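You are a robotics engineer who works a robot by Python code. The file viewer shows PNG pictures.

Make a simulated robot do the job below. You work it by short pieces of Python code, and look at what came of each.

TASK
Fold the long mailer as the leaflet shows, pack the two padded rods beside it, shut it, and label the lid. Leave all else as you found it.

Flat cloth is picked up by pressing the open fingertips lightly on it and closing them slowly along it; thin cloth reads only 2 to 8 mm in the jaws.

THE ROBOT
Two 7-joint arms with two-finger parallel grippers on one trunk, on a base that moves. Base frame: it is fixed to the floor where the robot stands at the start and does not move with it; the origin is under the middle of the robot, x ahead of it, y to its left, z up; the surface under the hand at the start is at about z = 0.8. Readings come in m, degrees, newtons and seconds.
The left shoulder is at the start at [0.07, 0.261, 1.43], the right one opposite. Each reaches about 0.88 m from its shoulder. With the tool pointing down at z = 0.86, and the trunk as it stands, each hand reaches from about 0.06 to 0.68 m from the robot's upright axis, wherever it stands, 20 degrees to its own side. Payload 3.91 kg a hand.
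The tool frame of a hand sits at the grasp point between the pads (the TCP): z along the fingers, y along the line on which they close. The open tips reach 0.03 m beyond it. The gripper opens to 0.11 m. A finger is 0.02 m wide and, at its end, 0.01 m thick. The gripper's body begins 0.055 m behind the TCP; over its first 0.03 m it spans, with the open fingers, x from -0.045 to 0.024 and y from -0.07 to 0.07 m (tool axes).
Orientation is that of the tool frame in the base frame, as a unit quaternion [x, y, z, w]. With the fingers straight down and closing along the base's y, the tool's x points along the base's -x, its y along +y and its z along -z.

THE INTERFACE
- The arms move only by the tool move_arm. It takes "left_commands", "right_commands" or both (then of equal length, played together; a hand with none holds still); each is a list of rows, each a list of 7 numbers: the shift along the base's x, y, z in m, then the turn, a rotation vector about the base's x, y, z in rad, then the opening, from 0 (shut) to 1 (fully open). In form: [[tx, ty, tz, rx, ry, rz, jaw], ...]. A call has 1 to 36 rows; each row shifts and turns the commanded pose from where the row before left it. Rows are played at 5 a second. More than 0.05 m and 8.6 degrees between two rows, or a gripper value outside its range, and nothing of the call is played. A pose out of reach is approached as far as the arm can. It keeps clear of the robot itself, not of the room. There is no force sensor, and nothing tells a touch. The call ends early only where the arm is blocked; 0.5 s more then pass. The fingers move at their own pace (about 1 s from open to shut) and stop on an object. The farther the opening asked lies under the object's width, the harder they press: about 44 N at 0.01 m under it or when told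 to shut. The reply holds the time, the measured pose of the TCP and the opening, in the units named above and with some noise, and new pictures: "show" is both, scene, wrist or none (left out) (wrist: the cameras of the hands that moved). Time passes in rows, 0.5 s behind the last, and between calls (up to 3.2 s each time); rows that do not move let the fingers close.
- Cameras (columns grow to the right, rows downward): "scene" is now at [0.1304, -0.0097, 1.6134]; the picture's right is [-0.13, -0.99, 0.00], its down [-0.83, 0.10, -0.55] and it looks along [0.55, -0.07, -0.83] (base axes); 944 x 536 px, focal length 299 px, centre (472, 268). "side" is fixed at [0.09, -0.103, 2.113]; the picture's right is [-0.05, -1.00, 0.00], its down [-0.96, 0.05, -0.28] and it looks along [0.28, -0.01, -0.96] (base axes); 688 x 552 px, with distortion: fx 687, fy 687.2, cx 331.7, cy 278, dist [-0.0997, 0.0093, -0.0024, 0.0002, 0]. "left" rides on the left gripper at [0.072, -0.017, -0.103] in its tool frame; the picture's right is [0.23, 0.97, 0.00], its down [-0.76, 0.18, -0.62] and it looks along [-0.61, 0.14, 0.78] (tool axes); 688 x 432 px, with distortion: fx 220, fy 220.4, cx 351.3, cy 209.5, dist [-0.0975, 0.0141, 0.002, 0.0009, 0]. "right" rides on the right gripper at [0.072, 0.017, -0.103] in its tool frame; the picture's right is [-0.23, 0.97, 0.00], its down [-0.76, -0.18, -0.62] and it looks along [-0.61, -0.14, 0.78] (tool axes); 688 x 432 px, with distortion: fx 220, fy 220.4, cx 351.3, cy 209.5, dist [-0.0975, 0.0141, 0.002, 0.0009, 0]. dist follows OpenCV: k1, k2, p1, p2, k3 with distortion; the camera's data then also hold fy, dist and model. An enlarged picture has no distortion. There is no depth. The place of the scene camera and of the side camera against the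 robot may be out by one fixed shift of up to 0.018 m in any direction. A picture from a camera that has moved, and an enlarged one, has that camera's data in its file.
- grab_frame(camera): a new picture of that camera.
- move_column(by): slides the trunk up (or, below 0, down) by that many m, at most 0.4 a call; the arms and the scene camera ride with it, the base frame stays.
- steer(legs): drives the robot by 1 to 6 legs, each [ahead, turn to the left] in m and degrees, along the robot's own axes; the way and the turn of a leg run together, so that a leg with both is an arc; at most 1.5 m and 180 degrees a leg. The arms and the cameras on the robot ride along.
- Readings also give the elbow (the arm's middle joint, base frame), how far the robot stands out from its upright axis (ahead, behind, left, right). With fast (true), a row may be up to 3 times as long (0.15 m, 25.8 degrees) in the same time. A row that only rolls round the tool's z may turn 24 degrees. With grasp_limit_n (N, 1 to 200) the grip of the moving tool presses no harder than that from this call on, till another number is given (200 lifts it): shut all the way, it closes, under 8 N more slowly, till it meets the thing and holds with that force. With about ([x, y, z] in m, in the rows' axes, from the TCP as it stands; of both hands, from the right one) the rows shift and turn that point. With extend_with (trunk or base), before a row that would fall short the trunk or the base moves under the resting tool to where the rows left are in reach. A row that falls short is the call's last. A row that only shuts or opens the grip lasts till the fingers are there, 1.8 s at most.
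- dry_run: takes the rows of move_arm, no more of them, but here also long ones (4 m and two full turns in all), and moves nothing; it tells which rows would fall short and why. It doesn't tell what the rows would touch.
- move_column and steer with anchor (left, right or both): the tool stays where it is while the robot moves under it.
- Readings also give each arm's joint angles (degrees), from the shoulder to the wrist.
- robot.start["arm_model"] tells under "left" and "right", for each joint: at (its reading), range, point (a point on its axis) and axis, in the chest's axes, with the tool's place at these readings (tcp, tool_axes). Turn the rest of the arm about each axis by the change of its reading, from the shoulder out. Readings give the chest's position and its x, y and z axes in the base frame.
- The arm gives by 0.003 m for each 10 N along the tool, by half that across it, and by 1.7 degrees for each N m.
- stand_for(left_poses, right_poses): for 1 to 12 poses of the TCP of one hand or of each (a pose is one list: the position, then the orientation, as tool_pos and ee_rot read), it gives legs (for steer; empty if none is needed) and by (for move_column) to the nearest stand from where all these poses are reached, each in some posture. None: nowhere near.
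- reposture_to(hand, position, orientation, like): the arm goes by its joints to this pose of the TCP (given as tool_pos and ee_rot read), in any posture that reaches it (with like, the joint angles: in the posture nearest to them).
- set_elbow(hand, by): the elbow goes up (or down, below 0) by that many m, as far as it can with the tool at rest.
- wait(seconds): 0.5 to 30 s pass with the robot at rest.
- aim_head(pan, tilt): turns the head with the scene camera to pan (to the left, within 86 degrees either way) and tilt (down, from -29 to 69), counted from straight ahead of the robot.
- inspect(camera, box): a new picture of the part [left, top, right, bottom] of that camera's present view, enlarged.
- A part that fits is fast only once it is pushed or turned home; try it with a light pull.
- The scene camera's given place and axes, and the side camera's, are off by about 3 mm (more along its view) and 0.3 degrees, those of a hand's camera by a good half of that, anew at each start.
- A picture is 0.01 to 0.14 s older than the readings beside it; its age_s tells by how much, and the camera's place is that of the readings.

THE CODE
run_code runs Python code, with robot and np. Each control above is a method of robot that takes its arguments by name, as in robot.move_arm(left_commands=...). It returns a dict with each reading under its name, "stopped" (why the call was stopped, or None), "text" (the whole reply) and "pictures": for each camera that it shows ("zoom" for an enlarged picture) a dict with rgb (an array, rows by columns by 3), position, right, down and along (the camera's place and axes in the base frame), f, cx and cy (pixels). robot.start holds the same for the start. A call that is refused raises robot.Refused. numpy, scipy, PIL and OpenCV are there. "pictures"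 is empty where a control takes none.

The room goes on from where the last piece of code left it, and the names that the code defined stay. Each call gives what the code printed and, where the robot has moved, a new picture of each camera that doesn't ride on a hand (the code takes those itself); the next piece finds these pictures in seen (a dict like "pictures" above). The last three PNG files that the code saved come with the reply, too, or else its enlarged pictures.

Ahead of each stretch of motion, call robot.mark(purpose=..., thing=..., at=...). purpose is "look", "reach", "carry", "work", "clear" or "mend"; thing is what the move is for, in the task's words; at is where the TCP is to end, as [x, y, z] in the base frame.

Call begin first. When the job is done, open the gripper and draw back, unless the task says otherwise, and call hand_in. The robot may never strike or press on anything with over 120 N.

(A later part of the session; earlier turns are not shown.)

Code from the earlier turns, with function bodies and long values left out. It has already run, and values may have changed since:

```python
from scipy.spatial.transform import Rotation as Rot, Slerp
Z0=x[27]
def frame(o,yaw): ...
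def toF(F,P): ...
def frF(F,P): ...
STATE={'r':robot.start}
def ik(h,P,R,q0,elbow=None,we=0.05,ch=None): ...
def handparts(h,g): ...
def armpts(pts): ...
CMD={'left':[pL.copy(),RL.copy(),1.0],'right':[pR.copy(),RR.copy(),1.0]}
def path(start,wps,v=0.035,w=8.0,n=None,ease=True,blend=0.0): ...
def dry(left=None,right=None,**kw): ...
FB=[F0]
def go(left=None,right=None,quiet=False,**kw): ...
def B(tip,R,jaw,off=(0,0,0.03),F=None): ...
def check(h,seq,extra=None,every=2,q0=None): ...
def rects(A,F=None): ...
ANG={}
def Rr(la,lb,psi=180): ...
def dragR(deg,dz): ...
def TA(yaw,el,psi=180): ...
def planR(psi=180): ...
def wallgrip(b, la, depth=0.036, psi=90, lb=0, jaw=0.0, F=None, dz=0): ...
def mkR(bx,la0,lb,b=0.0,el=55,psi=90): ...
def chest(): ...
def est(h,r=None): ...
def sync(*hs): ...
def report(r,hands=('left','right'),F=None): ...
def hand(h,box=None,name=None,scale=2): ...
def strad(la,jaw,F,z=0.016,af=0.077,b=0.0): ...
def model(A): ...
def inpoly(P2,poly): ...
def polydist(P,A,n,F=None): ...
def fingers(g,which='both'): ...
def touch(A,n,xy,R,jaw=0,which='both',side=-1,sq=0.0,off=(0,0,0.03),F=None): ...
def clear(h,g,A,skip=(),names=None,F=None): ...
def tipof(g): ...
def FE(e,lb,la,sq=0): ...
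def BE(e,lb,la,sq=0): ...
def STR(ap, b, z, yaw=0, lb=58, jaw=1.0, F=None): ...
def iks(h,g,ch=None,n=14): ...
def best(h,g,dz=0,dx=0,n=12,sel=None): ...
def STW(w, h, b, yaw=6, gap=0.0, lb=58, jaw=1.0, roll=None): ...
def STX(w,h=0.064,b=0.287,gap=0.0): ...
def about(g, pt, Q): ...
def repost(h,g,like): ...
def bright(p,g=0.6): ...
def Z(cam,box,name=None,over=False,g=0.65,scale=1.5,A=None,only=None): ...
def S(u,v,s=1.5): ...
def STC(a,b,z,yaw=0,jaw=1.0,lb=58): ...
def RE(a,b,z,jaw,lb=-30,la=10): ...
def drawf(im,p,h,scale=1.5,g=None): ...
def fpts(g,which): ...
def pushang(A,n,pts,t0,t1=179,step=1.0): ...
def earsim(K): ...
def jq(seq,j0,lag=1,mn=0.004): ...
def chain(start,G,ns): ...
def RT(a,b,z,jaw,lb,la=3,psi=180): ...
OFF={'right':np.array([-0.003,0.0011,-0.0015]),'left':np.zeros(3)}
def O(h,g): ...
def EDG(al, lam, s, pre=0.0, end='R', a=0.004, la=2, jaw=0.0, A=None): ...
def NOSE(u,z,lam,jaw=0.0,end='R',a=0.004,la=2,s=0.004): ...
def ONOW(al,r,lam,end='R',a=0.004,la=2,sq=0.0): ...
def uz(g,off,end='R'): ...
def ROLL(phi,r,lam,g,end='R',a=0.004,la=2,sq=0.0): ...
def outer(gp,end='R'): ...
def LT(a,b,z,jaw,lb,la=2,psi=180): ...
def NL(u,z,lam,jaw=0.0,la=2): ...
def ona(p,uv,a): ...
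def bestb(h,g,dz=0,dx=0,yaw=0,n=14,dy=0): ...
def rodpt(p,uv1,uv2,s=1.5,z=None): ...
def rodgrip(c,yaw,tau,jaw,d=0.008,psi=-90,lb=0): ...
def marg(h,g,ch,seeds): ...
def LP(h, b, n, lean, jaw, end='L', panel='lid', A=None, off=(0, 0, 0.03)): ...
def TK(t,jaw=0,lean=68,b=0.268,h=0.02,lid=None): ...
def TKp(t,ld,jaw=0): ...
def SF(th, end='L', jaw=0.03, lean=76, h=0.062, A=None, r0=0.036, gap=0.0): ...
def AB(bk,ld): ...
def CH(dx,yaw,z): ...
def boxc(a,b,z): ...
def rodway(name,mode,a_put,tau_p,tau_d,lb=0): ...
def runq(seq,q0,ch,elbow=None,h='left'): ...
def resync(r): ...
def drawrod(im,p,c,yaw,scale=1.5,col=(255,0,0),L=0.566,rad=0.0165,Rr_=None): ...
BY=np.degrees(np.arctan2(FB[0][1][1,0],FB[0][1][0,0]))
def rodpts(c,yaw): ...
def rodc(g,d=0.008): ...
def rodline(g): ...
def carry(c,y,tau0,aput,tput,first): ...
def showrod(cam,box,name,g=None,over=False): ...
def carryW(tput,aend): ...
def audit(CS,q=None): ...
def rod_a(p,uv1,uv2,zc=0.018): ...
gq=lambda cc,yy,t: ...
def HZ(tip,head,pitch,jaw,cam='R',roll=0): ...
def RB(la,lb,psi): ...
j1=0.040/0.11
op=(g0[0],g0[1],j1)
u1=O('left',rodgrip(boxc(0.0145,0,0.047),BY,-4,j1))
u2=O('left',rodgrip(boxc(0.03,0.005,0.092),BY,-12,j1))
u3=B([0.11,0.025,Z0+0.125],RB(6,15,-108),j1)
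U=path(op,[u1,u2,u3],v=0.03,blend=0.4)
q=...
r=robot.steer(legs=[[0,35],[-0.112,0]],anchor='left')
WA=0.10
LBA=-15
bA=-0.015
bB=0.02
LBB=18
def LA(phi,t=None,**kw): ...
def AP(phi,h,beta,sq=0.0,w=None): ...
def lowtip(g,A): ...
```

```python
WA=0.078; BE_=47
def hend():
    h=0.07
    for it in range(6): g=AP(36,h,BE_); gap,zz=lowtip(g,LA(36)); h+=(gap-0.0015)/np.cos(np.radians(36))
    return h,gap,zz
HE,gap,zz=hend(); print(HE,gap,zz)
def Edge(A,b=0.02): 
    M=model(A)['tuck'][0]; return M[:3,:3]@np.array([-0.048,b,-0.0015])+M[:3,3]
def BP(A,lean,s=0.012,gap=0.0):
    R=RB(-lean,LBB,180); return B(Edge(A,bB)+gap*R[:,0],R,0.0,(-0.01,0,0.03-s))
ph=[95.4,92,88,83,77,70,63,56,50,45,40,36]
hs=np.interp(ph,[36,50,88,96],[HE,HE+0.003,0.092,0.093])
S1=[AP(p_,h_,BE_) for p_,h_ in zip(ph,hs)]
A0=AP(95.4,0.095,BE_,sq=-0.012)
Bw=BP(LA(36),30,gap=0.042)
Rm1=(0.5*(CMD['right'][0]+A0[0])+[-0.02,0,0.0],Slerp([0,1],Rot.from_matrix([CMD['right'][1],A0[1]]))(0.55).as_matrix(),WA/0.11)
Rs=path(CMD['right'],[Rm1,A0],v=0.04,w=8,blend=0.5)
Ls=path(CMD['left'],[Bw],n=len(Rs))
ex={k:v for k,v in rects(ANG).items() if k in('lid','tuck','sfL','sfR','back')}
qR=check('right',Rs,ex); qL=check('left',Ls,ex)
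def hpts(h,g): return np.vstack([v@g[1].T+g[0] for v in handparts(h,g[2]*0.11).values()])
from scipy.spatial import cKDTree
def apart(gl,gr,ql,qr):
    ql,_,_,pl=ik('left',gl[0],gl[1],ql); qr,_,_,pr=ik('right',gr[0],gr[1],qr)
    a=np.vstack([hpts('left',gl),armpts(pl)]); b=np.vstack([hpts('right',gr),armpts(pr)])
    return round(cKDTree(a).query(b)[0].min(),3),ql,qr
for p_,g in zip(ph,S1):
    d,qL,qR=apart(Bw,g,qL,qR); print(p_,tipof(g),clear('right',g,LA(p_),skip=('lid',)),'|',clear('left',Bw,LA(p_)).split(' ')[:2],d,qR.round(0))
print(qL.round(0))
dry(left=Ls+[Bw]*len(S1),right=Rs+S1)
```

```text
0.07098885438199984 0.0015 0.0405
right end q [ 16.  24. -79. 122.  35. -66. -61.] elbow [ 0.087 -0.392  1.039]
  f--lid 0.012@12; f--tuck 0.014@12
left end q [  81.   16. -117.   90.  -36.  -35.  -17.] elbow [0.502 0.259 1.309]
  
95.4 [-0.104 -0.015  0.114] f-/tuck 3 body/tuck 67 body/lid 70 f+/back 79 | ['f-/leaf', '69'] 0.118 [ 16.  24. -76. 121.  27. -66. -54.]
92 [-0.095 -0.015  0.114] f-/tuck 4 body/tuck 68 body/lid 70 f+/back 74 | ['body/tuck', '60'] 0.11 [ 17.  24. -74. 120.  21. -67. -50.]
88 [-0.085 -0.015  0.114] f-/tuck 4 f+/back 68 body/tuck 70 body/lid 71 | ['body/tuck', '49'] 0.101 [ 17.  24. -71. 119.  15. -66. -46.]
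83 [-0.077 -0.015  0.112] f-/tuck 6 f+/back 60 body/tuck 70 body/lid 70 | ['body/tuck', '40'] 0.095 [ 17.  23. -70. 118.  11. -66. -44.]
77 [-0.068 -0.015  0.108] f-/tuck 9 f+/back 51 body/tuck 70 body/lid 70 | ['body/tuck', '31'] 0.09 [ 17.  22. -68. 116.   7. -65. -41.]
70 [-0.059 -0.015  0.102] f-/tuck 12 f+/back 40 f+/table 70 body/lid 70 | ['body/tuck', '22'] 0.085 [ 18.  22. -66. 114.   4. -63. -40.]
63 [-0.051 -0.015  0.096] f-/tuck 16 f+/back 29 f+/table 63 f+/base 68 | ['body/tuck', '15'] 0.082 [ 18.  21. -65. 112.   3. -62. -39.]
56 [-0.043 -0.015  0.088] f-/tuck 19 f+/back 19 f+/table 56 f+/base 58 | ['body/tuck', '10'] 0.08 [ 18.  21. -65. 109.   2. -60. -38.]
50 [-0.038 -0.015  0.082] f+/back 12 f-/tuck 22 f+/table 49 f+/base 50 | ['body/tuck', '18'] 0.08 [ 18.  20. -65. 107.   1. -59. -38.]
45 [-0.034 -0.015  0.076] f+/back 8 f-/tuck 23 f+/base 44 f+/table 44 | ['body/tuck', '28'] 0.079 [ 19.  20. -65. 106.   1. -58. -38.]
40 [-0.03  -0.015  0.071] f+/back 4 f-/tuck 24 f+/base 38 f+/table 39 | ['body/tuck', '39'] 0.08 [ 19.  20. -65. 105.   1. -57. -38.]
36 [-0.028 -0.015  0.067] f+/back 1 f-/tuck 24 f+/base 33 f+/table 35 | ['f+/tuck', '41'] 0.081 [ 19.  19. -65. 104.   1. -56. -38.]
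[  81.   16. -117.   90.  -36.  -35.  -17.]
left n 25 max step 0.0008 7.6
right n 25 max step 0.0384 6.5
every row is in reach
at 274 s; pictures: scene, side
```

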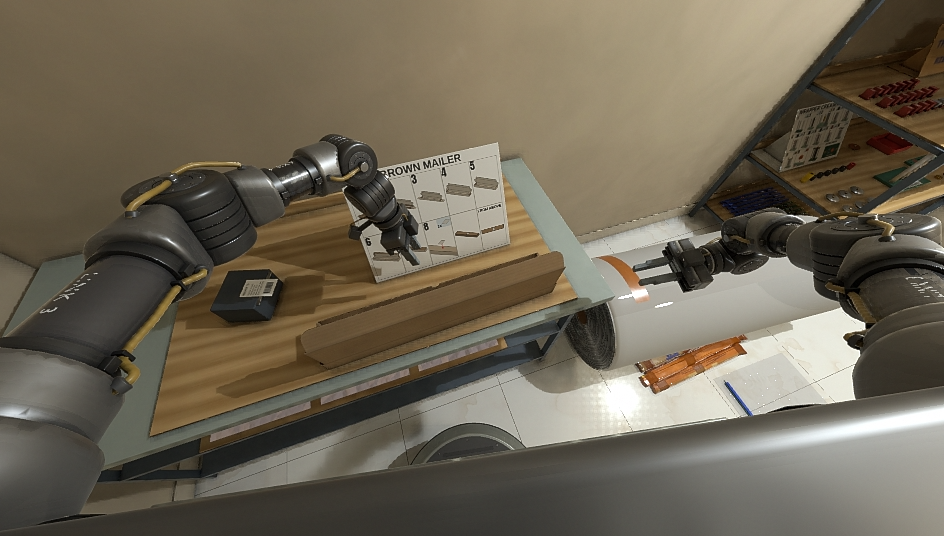

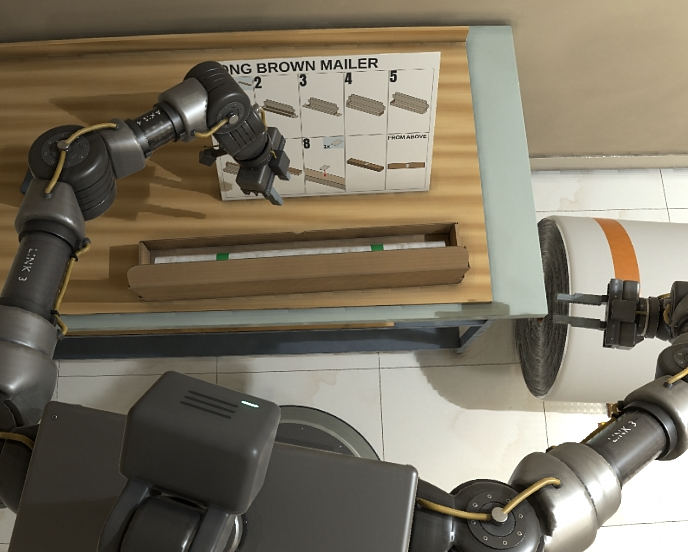

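```python
hs=np.interp(ph,[36,50,88,96],[HE,HE+0.003,0.089,0.090])
S1=[AP(p_,h_,BE_) for p_,h_ in zip(ph,hs)]
A0=AP(95.4,0.091,BE_,sq=-0.010)
Bw=B([0.122,0.022,Z0+0.118],RB(-14,LBB,180),0.0)
print([clear('left',Bw,LA(p_)).split(' ')[:2] for p_ in (70,56,45,36)])
Rs=path(CMD['right'],[Rm1,A0],v=0.04,w=8,blend=0.5); Ls=path(CMD['left'],[Bw],n=len(Rs))
Rs=[(g[0],g[1],WA/0.11 if i>2 else g[2]*0+0.026/0.11) for i,g in enumerate(Rs)]; Ls=[(g[0],g[1],0.0 if i>3 else CMD['left'][2]) for i,g in enumerate(Ls)]
dry(left=Ls,right=Rs)
robot.mark(purpose='reach',thing="mailer's lid",at=[float(x) for x in A0[0]])
r=go(left=Ls,right=Rs,grasp_limit_n=200)
robot.mark(purpose='work',thing="mailer's lid",at=[float(x) for x in S1[-1][0]])
r=go(right=S1[:7])
A=LA(63)
pS=Z('side',[100,215,180,305],'a.png',over=True,A=A); pR=Z('side',[410,200,490,290],'b.png',over=True,A=A); pL=Z('left',[0,0,688,432],'c.png',over=True,A=A)
```

```text
[['body/tuck', '34'], ['body/tuck', '18'], ['f+/tuck', '37'], ['f-/tuck', '31']]
left n 13 max step 0.0008 6.9
right n 13 max step 0.0385 6.5
every row is in reach
left tip [0.1216 0.0215 0.1173] give mm [-0.3 -0.5 -0.6] rot [ 0.1  0.2 -0.1] w 0.0 q [80, 17, -111, 81, -44, -15, -18] elb [0.5  0.26 1.3 ]
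right tip [-0.1158 -0.0146  0.1127] give mm [-1.7  0.4  1.7] rot [-0.   0.2 -0. ] w 0.0779 q [7, 21, -67, 122, 29, -66, -67] elb [ 0.05 -0.36  1.02]
t 277.6 chest [0.0049, 0.0236, 1.3821] stopped None
left tip [0.1213 0.0219 0.117 ] give mm [-0.6 -0.2 -0.9] rot [ 0.1  0.2 -0.1] w 0.0 q [79, 17, -111, 81, -44, -15, -18] elb [0.5  0.26 1.3 ]
right tip [-0.0519 -0.015   0.0998] give mm [-1.1 -0.   4.7] rot [ 0.1 -0.6 -0. ] w 0.0782 q [11, 18, -57, 112, 3, -62, -49] elb [ 0.08 -0.35  1.02]
t 279.4 chest [0.0043, 0.0241, 1.3821] stopped None
at 279 s; pictures: scene, side, a.png, b.png, c.png
```

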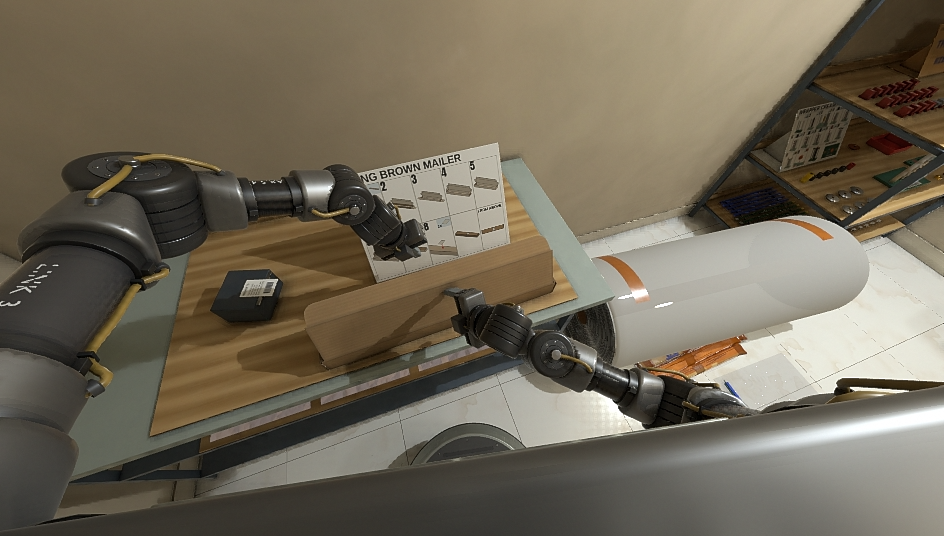

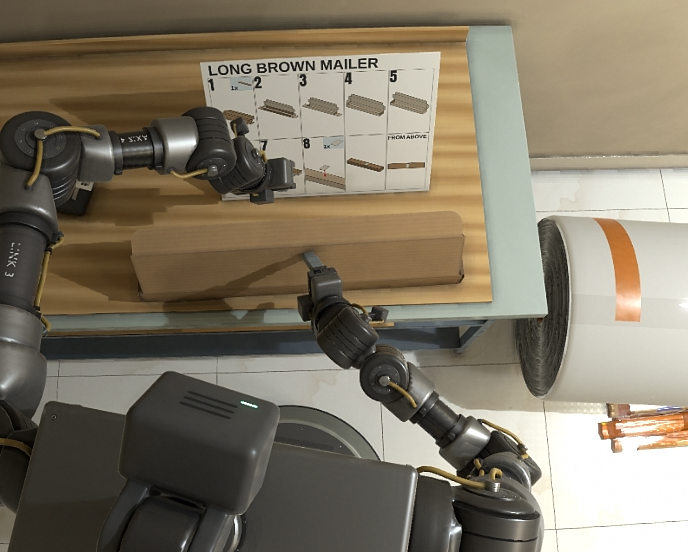

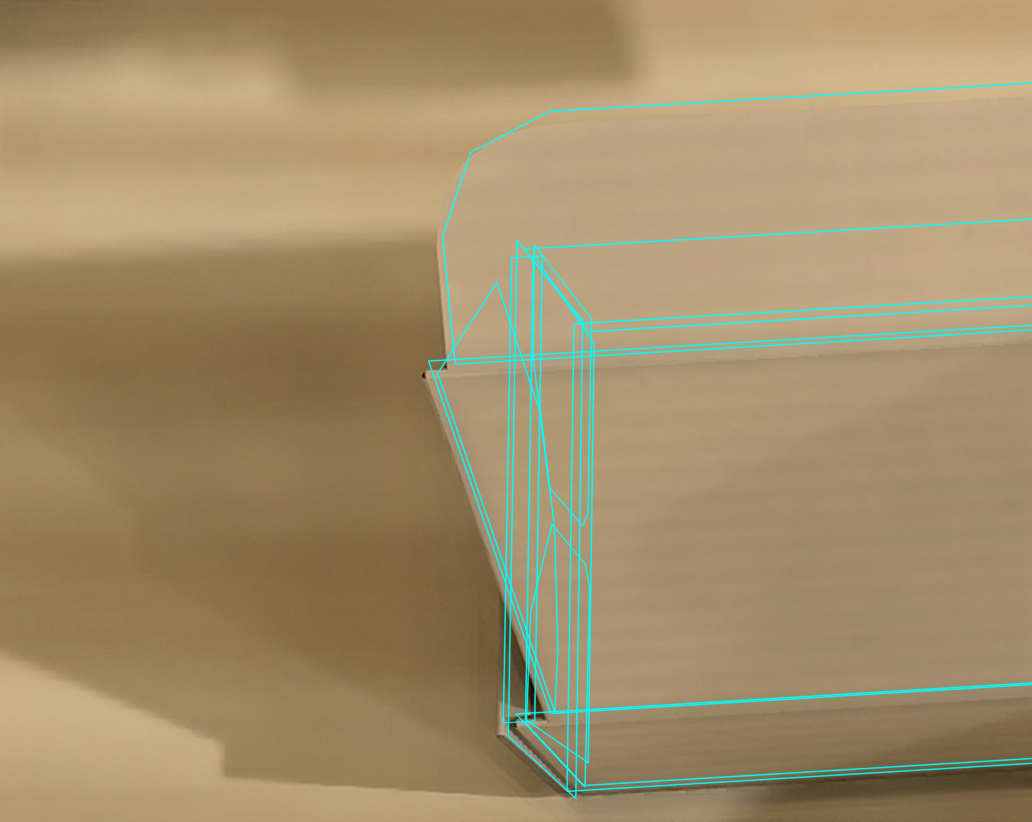

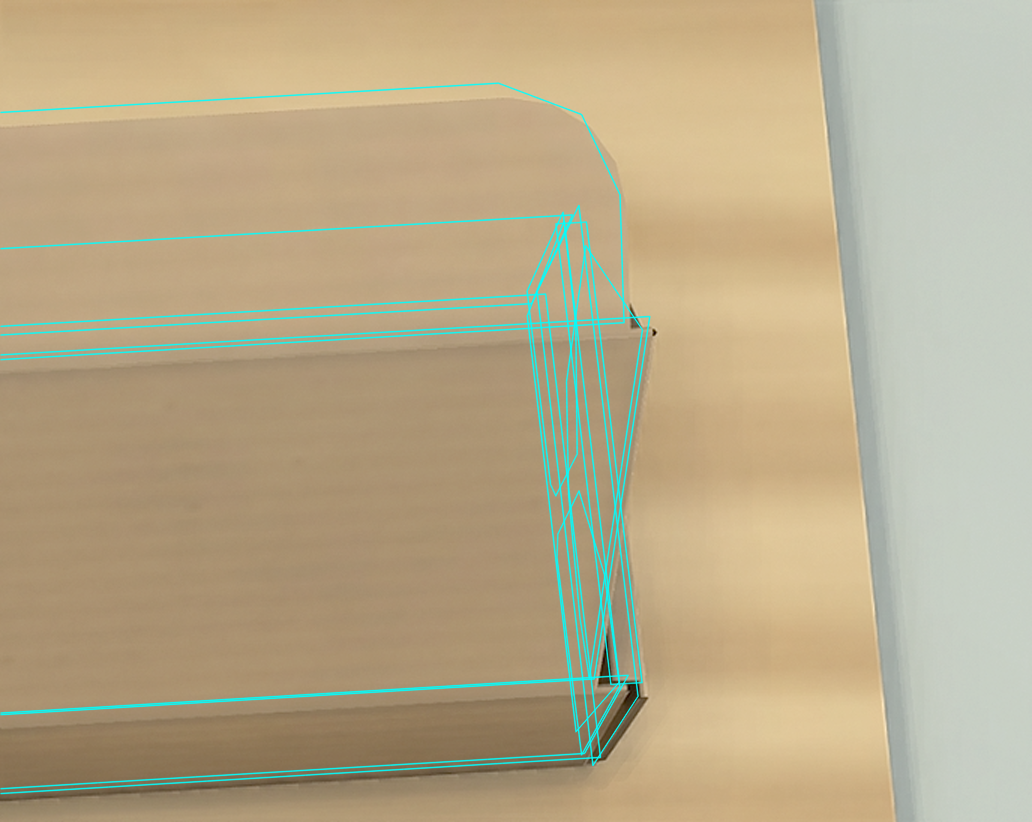

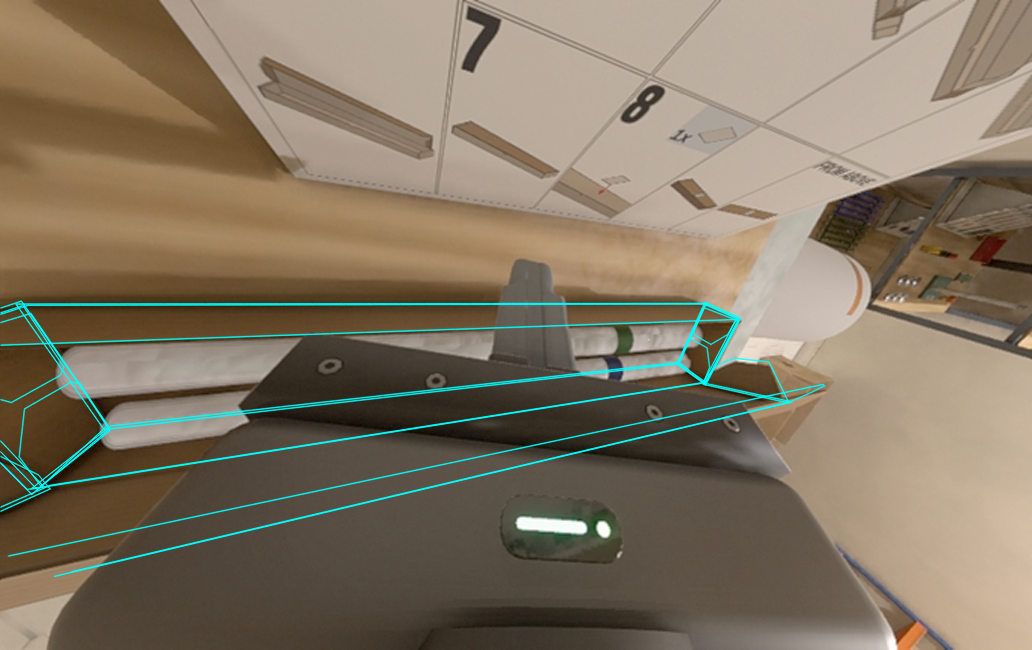

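```python
pa=Z('left',[440,190,560,290],'a.png'); pb=Z('left',[0,190,170,420],'b.png'); pc=Z('scene',[295,300,355,375],'c.png')
```

```text
at 279 s; pictures: a.png, b.png, c.png
```

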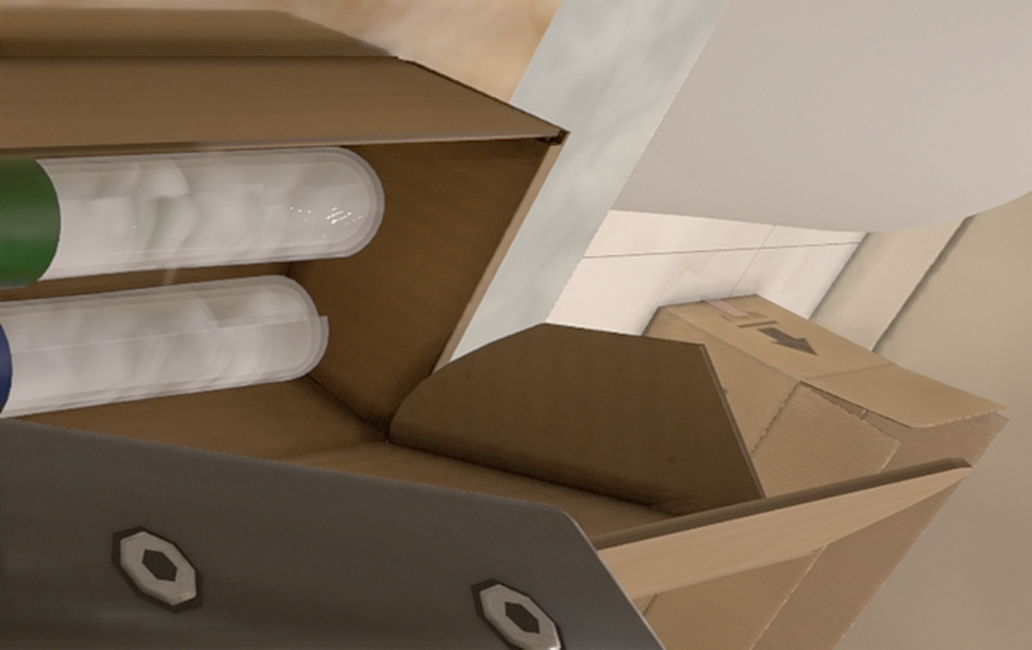

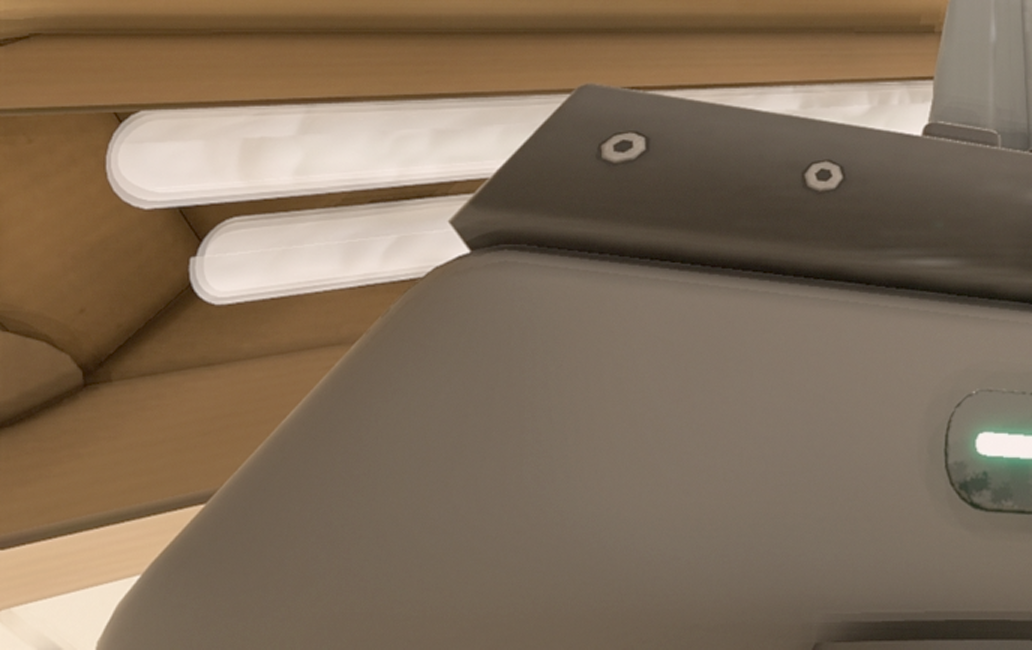

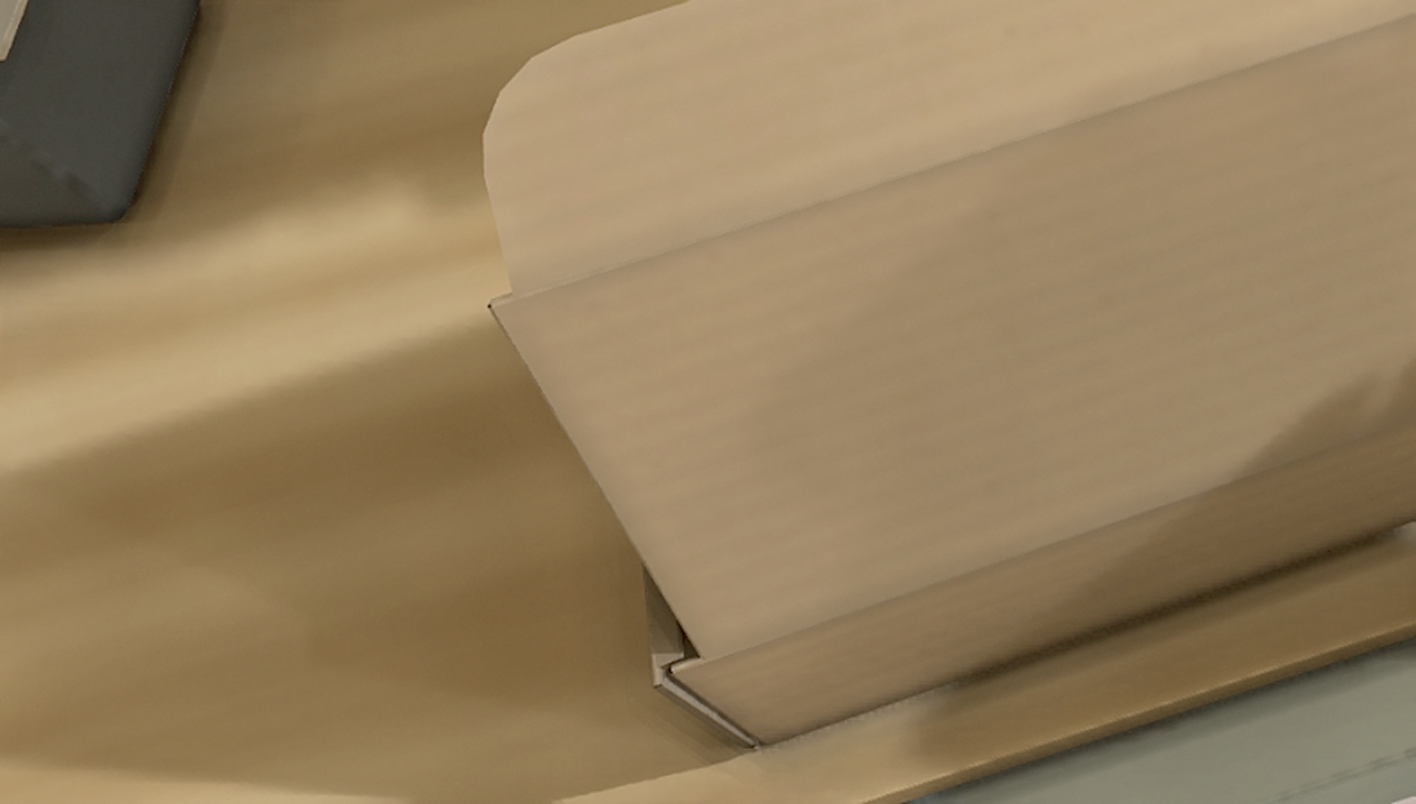

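```python
OFF['right']=np.array([0.001,0,-0.002])
r=go(right=[O('right',g) for g in S1[7:10]])
A=LA(45)
pS=Z('side',[100,205,180,305],'a.png',over=True,A=A,only=('lid','tuck','back','owL')); pR=Z('side',[410,190,490,290],'b.png',over=True,A=A,only=('lid','tuck','back','owR')); pa=Z('left',[440,190,560,290],'c.png')
```

```text
left tip [0.1209 0.0223 0.1169] give mm [-1.   0.3 -1.1] rot [ 0.   0.2 -0.1] w 0.0 q [79, 17, -111, 81, -44, -15, -18] elb [0.5  0.26 1.31]
right tip [-0.0344 -0.0144  0.0779] give mm [-1.8  0.6  3.2] rot [ 0.  -0.6  0. ] w 0.0783 q [12, 17, -56, 106, 1, -58, -48] elb [ 0.09 -0.35  1.02]
t 280.4 chest [0.0035, 0.0251, 1.3816] stopped None
at 280 s; pictures: scene, side, a.png, b.png, c.png
```

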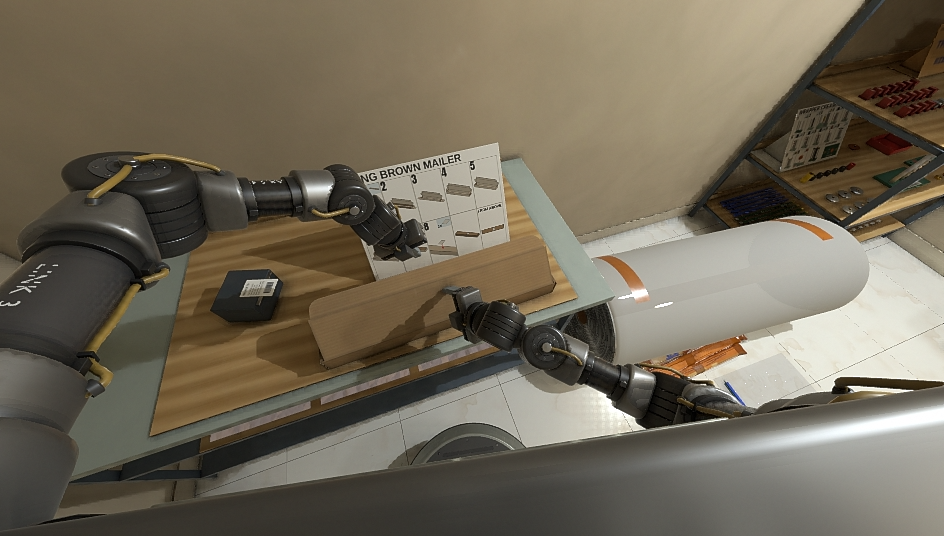

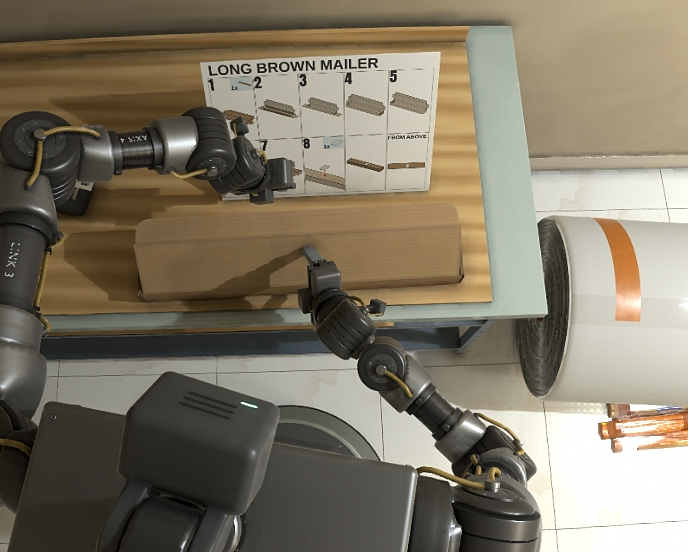

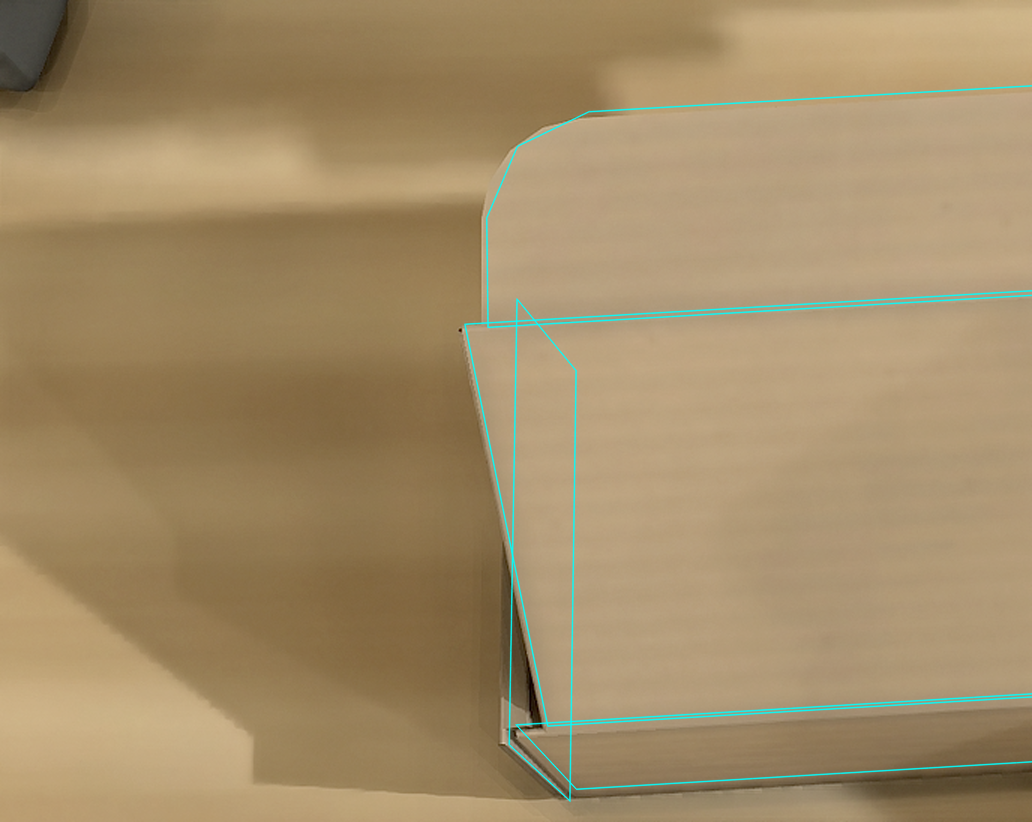

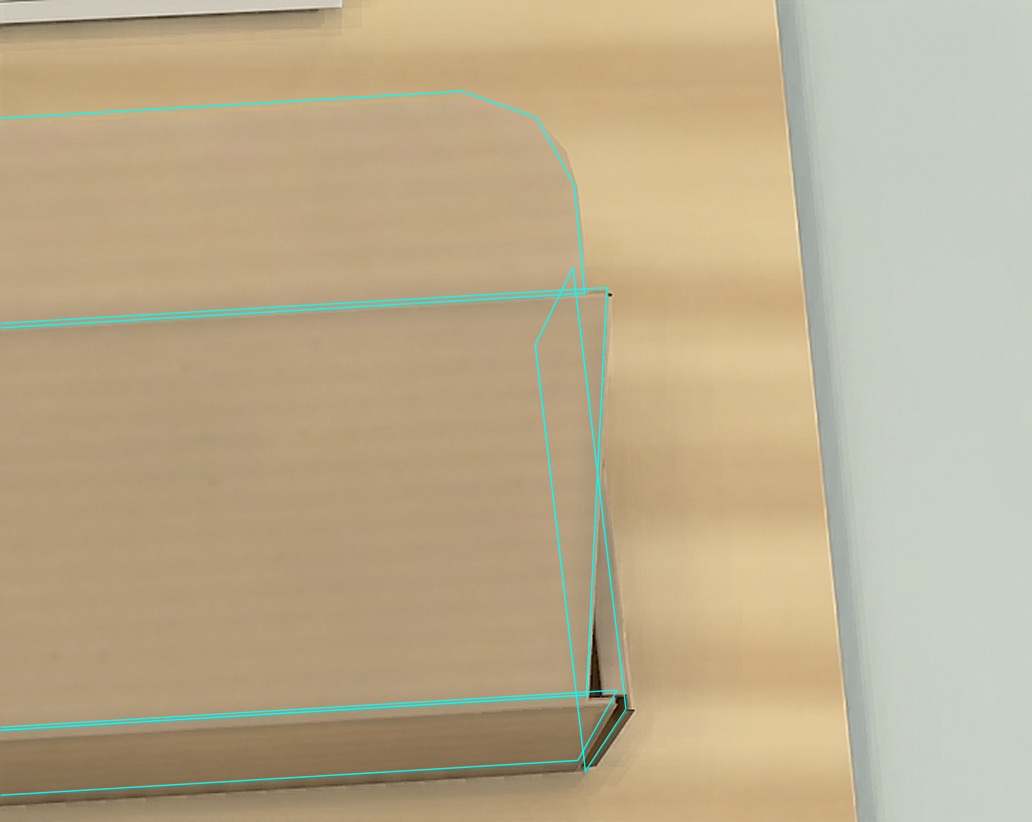

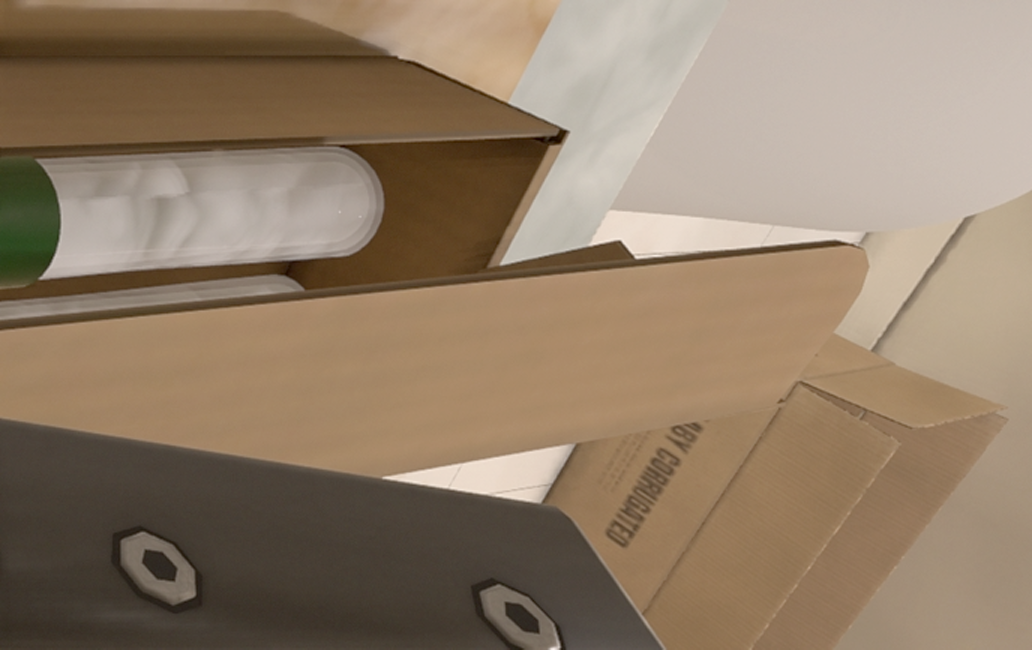

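```python
OFF['right']=np.array([0.0022,0,-0.003])
r=go(right=[O('right',g) for g in S1[10:]])
A=LA(36)
pS=Z('side',[100,205,180,305],'a.png',over=True,A=A,only=('lid','tuck','back','owL')); pH=Z('right',[200,0,520,300],'b.png',over=True,A=A,only=('lid','tuck','back')); pL=Z('left',[0,150,688,432],'c.png',over=True,A=A,only=('tuck','front'))
pR=Z('side',[410,190,490,290])
```

```text
left tip [0.1217 0.0213 0.1181] give mm [-0.3 -0.7  0.1] rot [ 0.1  0.1 -0.1] w 0.0 q [80, 17, -111, 81, -44, -15, -18] elb [0.5  0.26 1.31]
right tip [-0.0266 -0.015   0.0687] give mm [-1.2  0.   4.2] rot [ 0.  -0.4 -0.1] w 0.0786 q [12, 16, -56, 104, 0, -56, -47] elb [ 0.1  -0.34  1.02]
t 281.1 chest [0.0045, 0.0236, 1.3826] stopped None
at 281 s; pictures: scene, side, a.png, b.png, c.png
```

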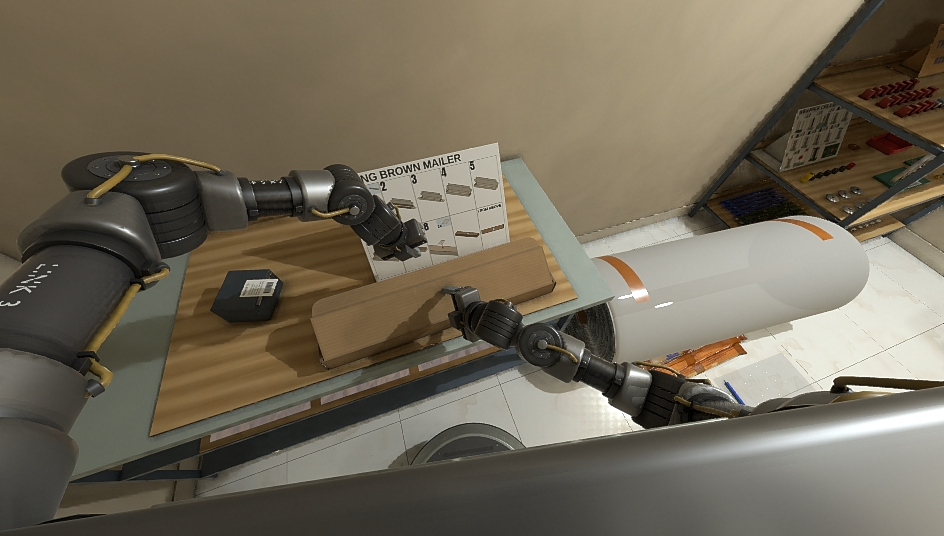

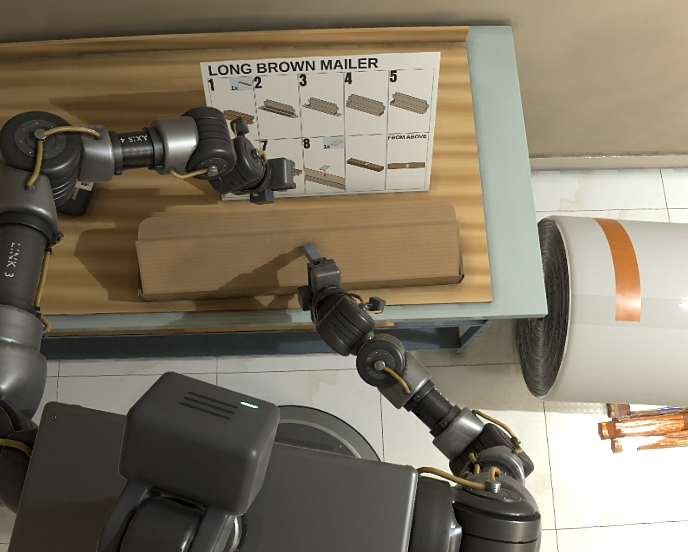

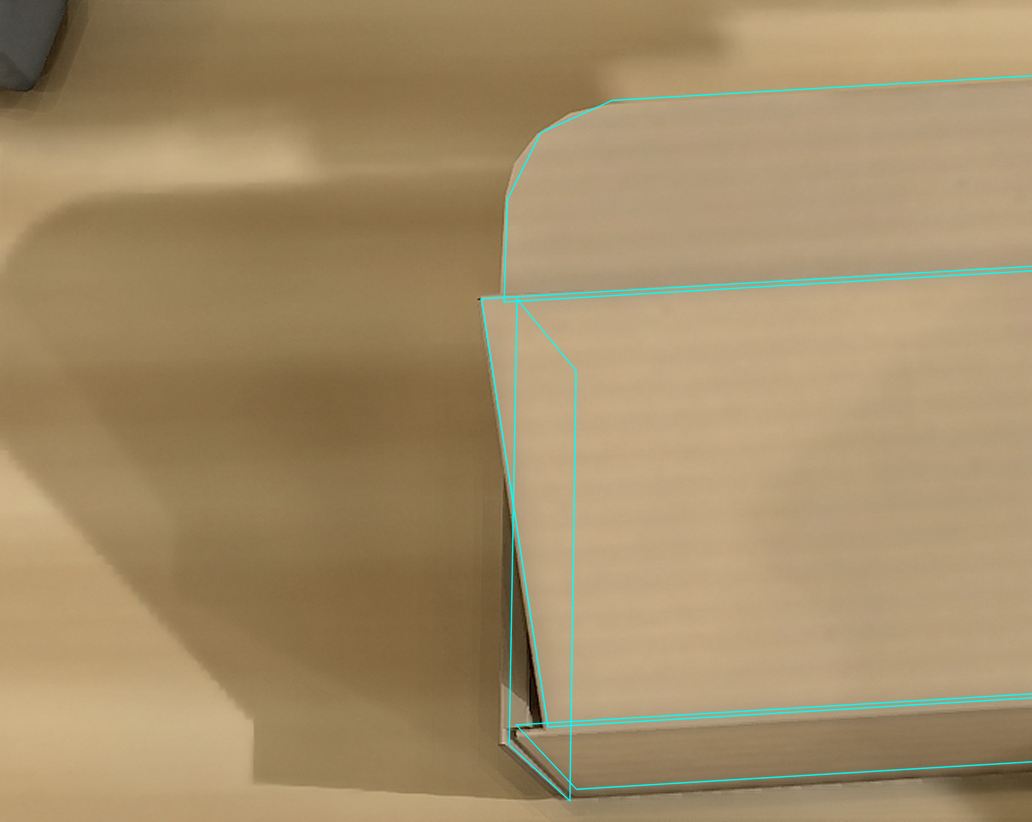

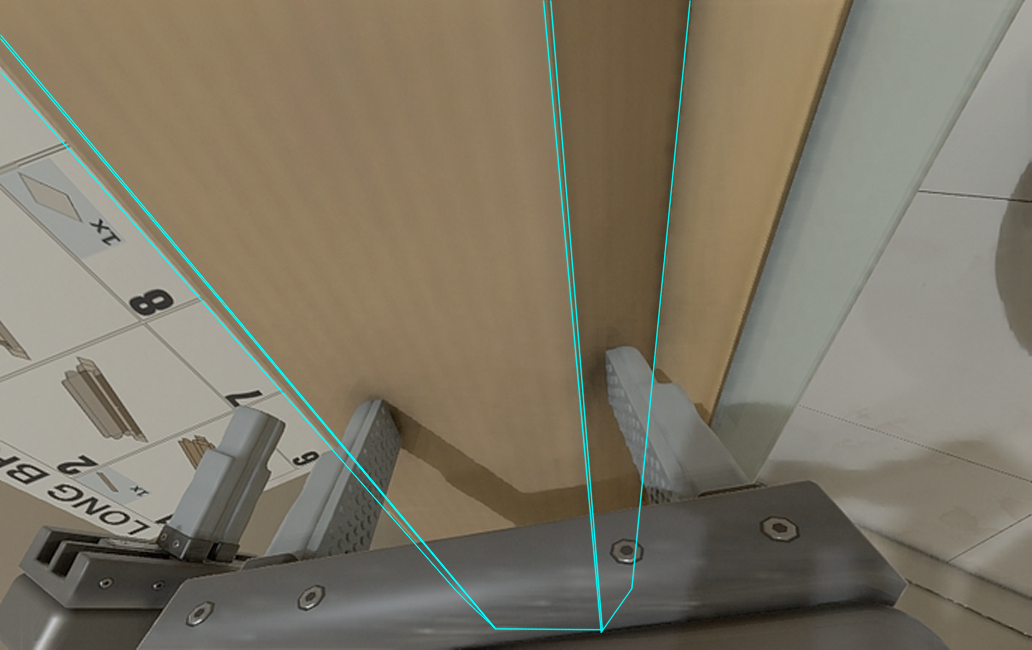

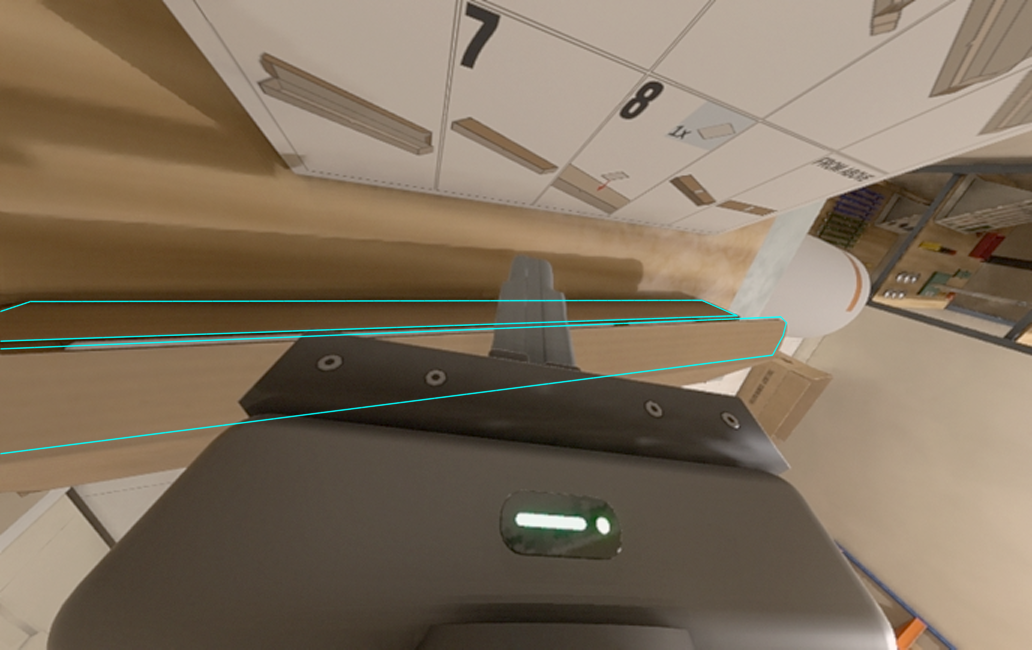

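```python
T0=39.5
def leanB(t): return float(np.interp(t,[40,60,80,95,106.5],[30,25,16,7,1]))
ts=[T0,46,53,60,67,74,81,88,94,99,103,106.5]
BS=[BP(LA(36.3,t),leanB(t),s=0.0115) for t in ts]
Bpre=BP(LA(36.3,T0),29,s=0.013,gap=0.010)
App=path(CMD['left'],[Bpre],n=4)
qL=np.array(STATE['r']['left_joint angles']); qR=np.array(STATE['r']['right_joint angles'])
for t,g in zip([T0]*4+ts,App+BS):
    d,qL,qR=apart(g,CMD['right'],qL,qR); A=LA(36.3,t)
    low=toF(FB[0],fpts(g,'both'))[:,2].min()-Z0
    print(t,tipof(g),'low',round(low,4),'E',(Edge(A)-[0,0,Z0]).round(4),clear('left',g,A),d,qL.round(0))
dry(left=App+BS)
```

```text
39.5 [0.119 0.021 0.117] low 0.1118 E [0.0799 0.02   0.1113] f+/tuck 28 f-/tuck 28 body/tuck 51 body/lid 56 0.092 [  79.   17. -111.   84.  -43.  -19.  -18.]
39.5 [0.113 0.019 0.114] low 0.1084 E [0.0799 0.02   0.1113] f-/tuck 21 f+/tuck 21 body/tuck 42 body/lid 44 0.076 [  78.   17. -113.   88.  -41.  -28.  -17.]
39.5 [0.106 0.017 0.111] low 0.1052 E [0.0799 0.02   0.1113] f-/tuck 13 f+/tuck 13 body/tuck 33 body/lid 34 0.06 [  77.   17. -114.   91.  -38.  -36.  -17.]
39.5 [0.103 0.016 0.11 ] low 0.1038 E [0.0799 0.02   0.1113] f-/tuck 9 f+/tuck 9 body/tuck 29 body/lid 29 0.052 [  77.   17. -115.   92.  -37.  -39.  -18.]
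39.5 [0.094 0.016 0.107] low 0.1003 E [0.0799 0.02   0.1113] f-/tuck -1 f+/tuck -1 body/lid 26 body/tuck 26 0.041 [  76.   17. -116.   94.  -37.  -42.  -17.]
46 [0.093 0.016 0.101] low 0.0947 E [0.0794 0.02   0.1058] f-/tuck -1 f+/tuck -1 body/lid 22 body/tuck 22 0.04 [  76.   16. -115.   93.  -37.  -40.  -18.]
53 [0.092 0.016 0.095] low 0.0887 E [0.0783 0.02   0.1001] f-/tuck -0 f+/tuck -0 body/lid 18 body/tuck 18 0.038 [  75.   16. -115.   91.  -37.  -38.  -18.]
60 [0.09  0.016 0.089] low 0.0829 E [0.0764 0.02   0.0945] f+/tuck -0 f-/tuck -0 body/lid 15 body/tuck 15 0.035 [  75.   16. -115.   90.  -37.  -36.  -18.]
67 [0.087 0.016 0.083] low 0.0773 E [0.0739 0.02   0.0892] f+/tuck -0 f-/tuck -0 body/lid 13 body/tuck 13 0.035 [  75.   16. -114.   88.  -38.  -32.  -18.]
74 [0.084 0.016 0.077] low 0.072 E [0.0708 0.02   0.0843] f+/tuck -0 f-/tuck -0 body/lid 11 body/tuck 11 0.034 [  74.   16. -114.   87.  -39.  -28.  -17.]
81 [0.08  0.016 0.072] low 0.0672 E [0.067  0.02   0.0797] f+/tuck -0 f-/tuck -0 body/lid 9 body/tuck 9 0.034 [  74.   16. -113.   85.  -39.  -24.  -17.]
88 [0.075 0.016 0.067] low 0.0629 E [0.0628 0.02   0.0757] f+/tuck -0 f-/tuck -0 body/lid 8 body/tuck 8 0.035 [  74.   15. -112.   82.  -41.  -19.  -17.]
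94 [0.07  0.016 0.063] low 0.0597 E [0.0588 0.02   0.0727] f+/tuck -0 f-/tuck -0 body/lid 7 body/tuck 7 0.036 [  74.   15. -112.   80.  -42.  -14.  -17.]
99 [0.066 0.016 0.06 ] low 0.0574 E [0.0552 0.02   0.0705] f-/tuck -0 f+/tuck -0 f-/front 5 body/lid 6 0.036 [  73.   15. -111.   78.  -43.  -11.  -17.]
103 [0.063 0.016 0.059] low 0.0558 E [0.0522 0.02   0.069 ] f-/tuck -0 f+/tuck -0 f-/front 3 body/lid 5 0.036 [  73.   14. -111.   77.  -43.   -8.  -17.]
106.5 [0.06  0.016 0.057] low 0.0546 E [0.0495 0.02   0.0678] f-/tuck -0 f+/tuck -0 f-/front 1 f+/front 5 0.036 [  73.   14. -111.   76.  -44.   -6.  -17.]
left n 16 max step 0.0104 5.1
every row is in reach
at 281 s; pictures: scene, side
```

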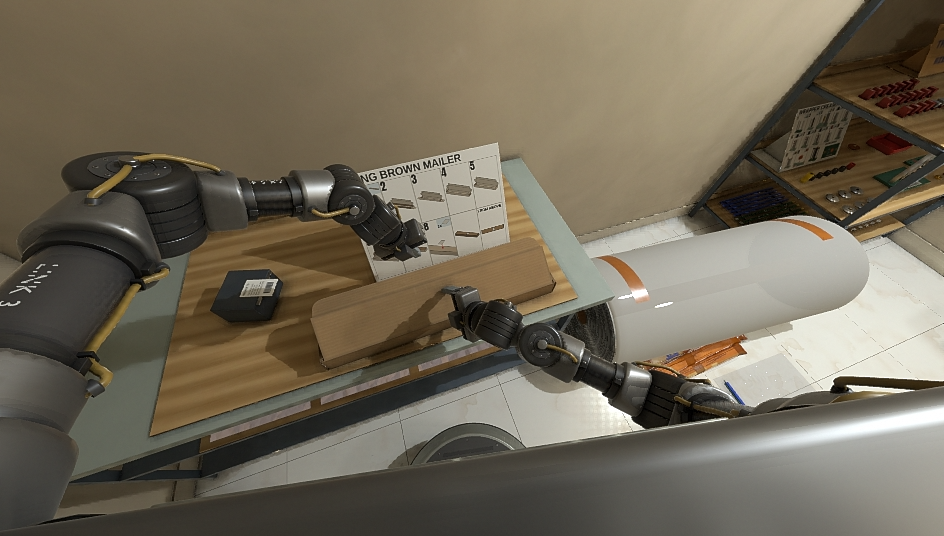

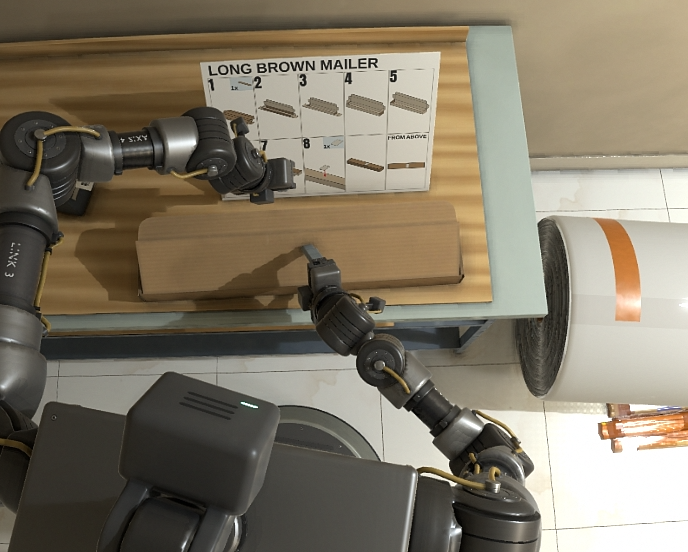

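```python
bB=0.008
BS=[BP(LA(36.3,t),leanB(t),s=0.0115) for t in ts]
Bpre=BP(LA(36.3,T0),29,s=0.013,gap=0.008)
App=path(CMD['left'],[Bpre],n=4)
def sh(g,da,dz=0): return (g[0]+FB[0][1]@[da,0,dz],g[1],g[2])
G=[sh(g,-0.004*i/5) for i,g in enumerate(BS[:6])]
dry(left=App+G)
robot.mark(purpose='work',thing="mailer's tuck flap",at=[float(x) for x in BS[-1][0]])
r=go(left=App+G)
A=LA(36.3,74)
pS=Z('side',[100,205,180,305],'a.png',over=True,A=A,only=('lid','tuck','back','owL','front')); pR=Z('side',[410,190,490,290],'b.png',over=True,A=A,only=('lid','tuck','back','owR','front')); pL=Z('left',[230,130,560,330],'c.png',over=True,A=A,only=('tuck','front'))
```

```text
left n 10 max step 0.0118 5.1
every row is in reach
left tip [0.0819 0.0047 0.0764] give mm [ 1.9  0.2 -0.8] rot [-0.  -0.5  0.2] w 0.0 q [74, 14, -112, 86, -40, -29, -17] elb [0.49 0.25 1.27]
right tip [-0.0275 -0.0153  0.0668] give mm [-2.  -0.3  2.5] rot [-0. -0. -0.] w 0.0785 q [12, 16, -56, 104, 0, -56, -47] elb [ 0.1  -0.34  1.03]
t 283.7 chest [0.0046, 0.0234, 1.382] stopped None
at 284 s; pictures: scene, side, a.png, b.png, c.png
```

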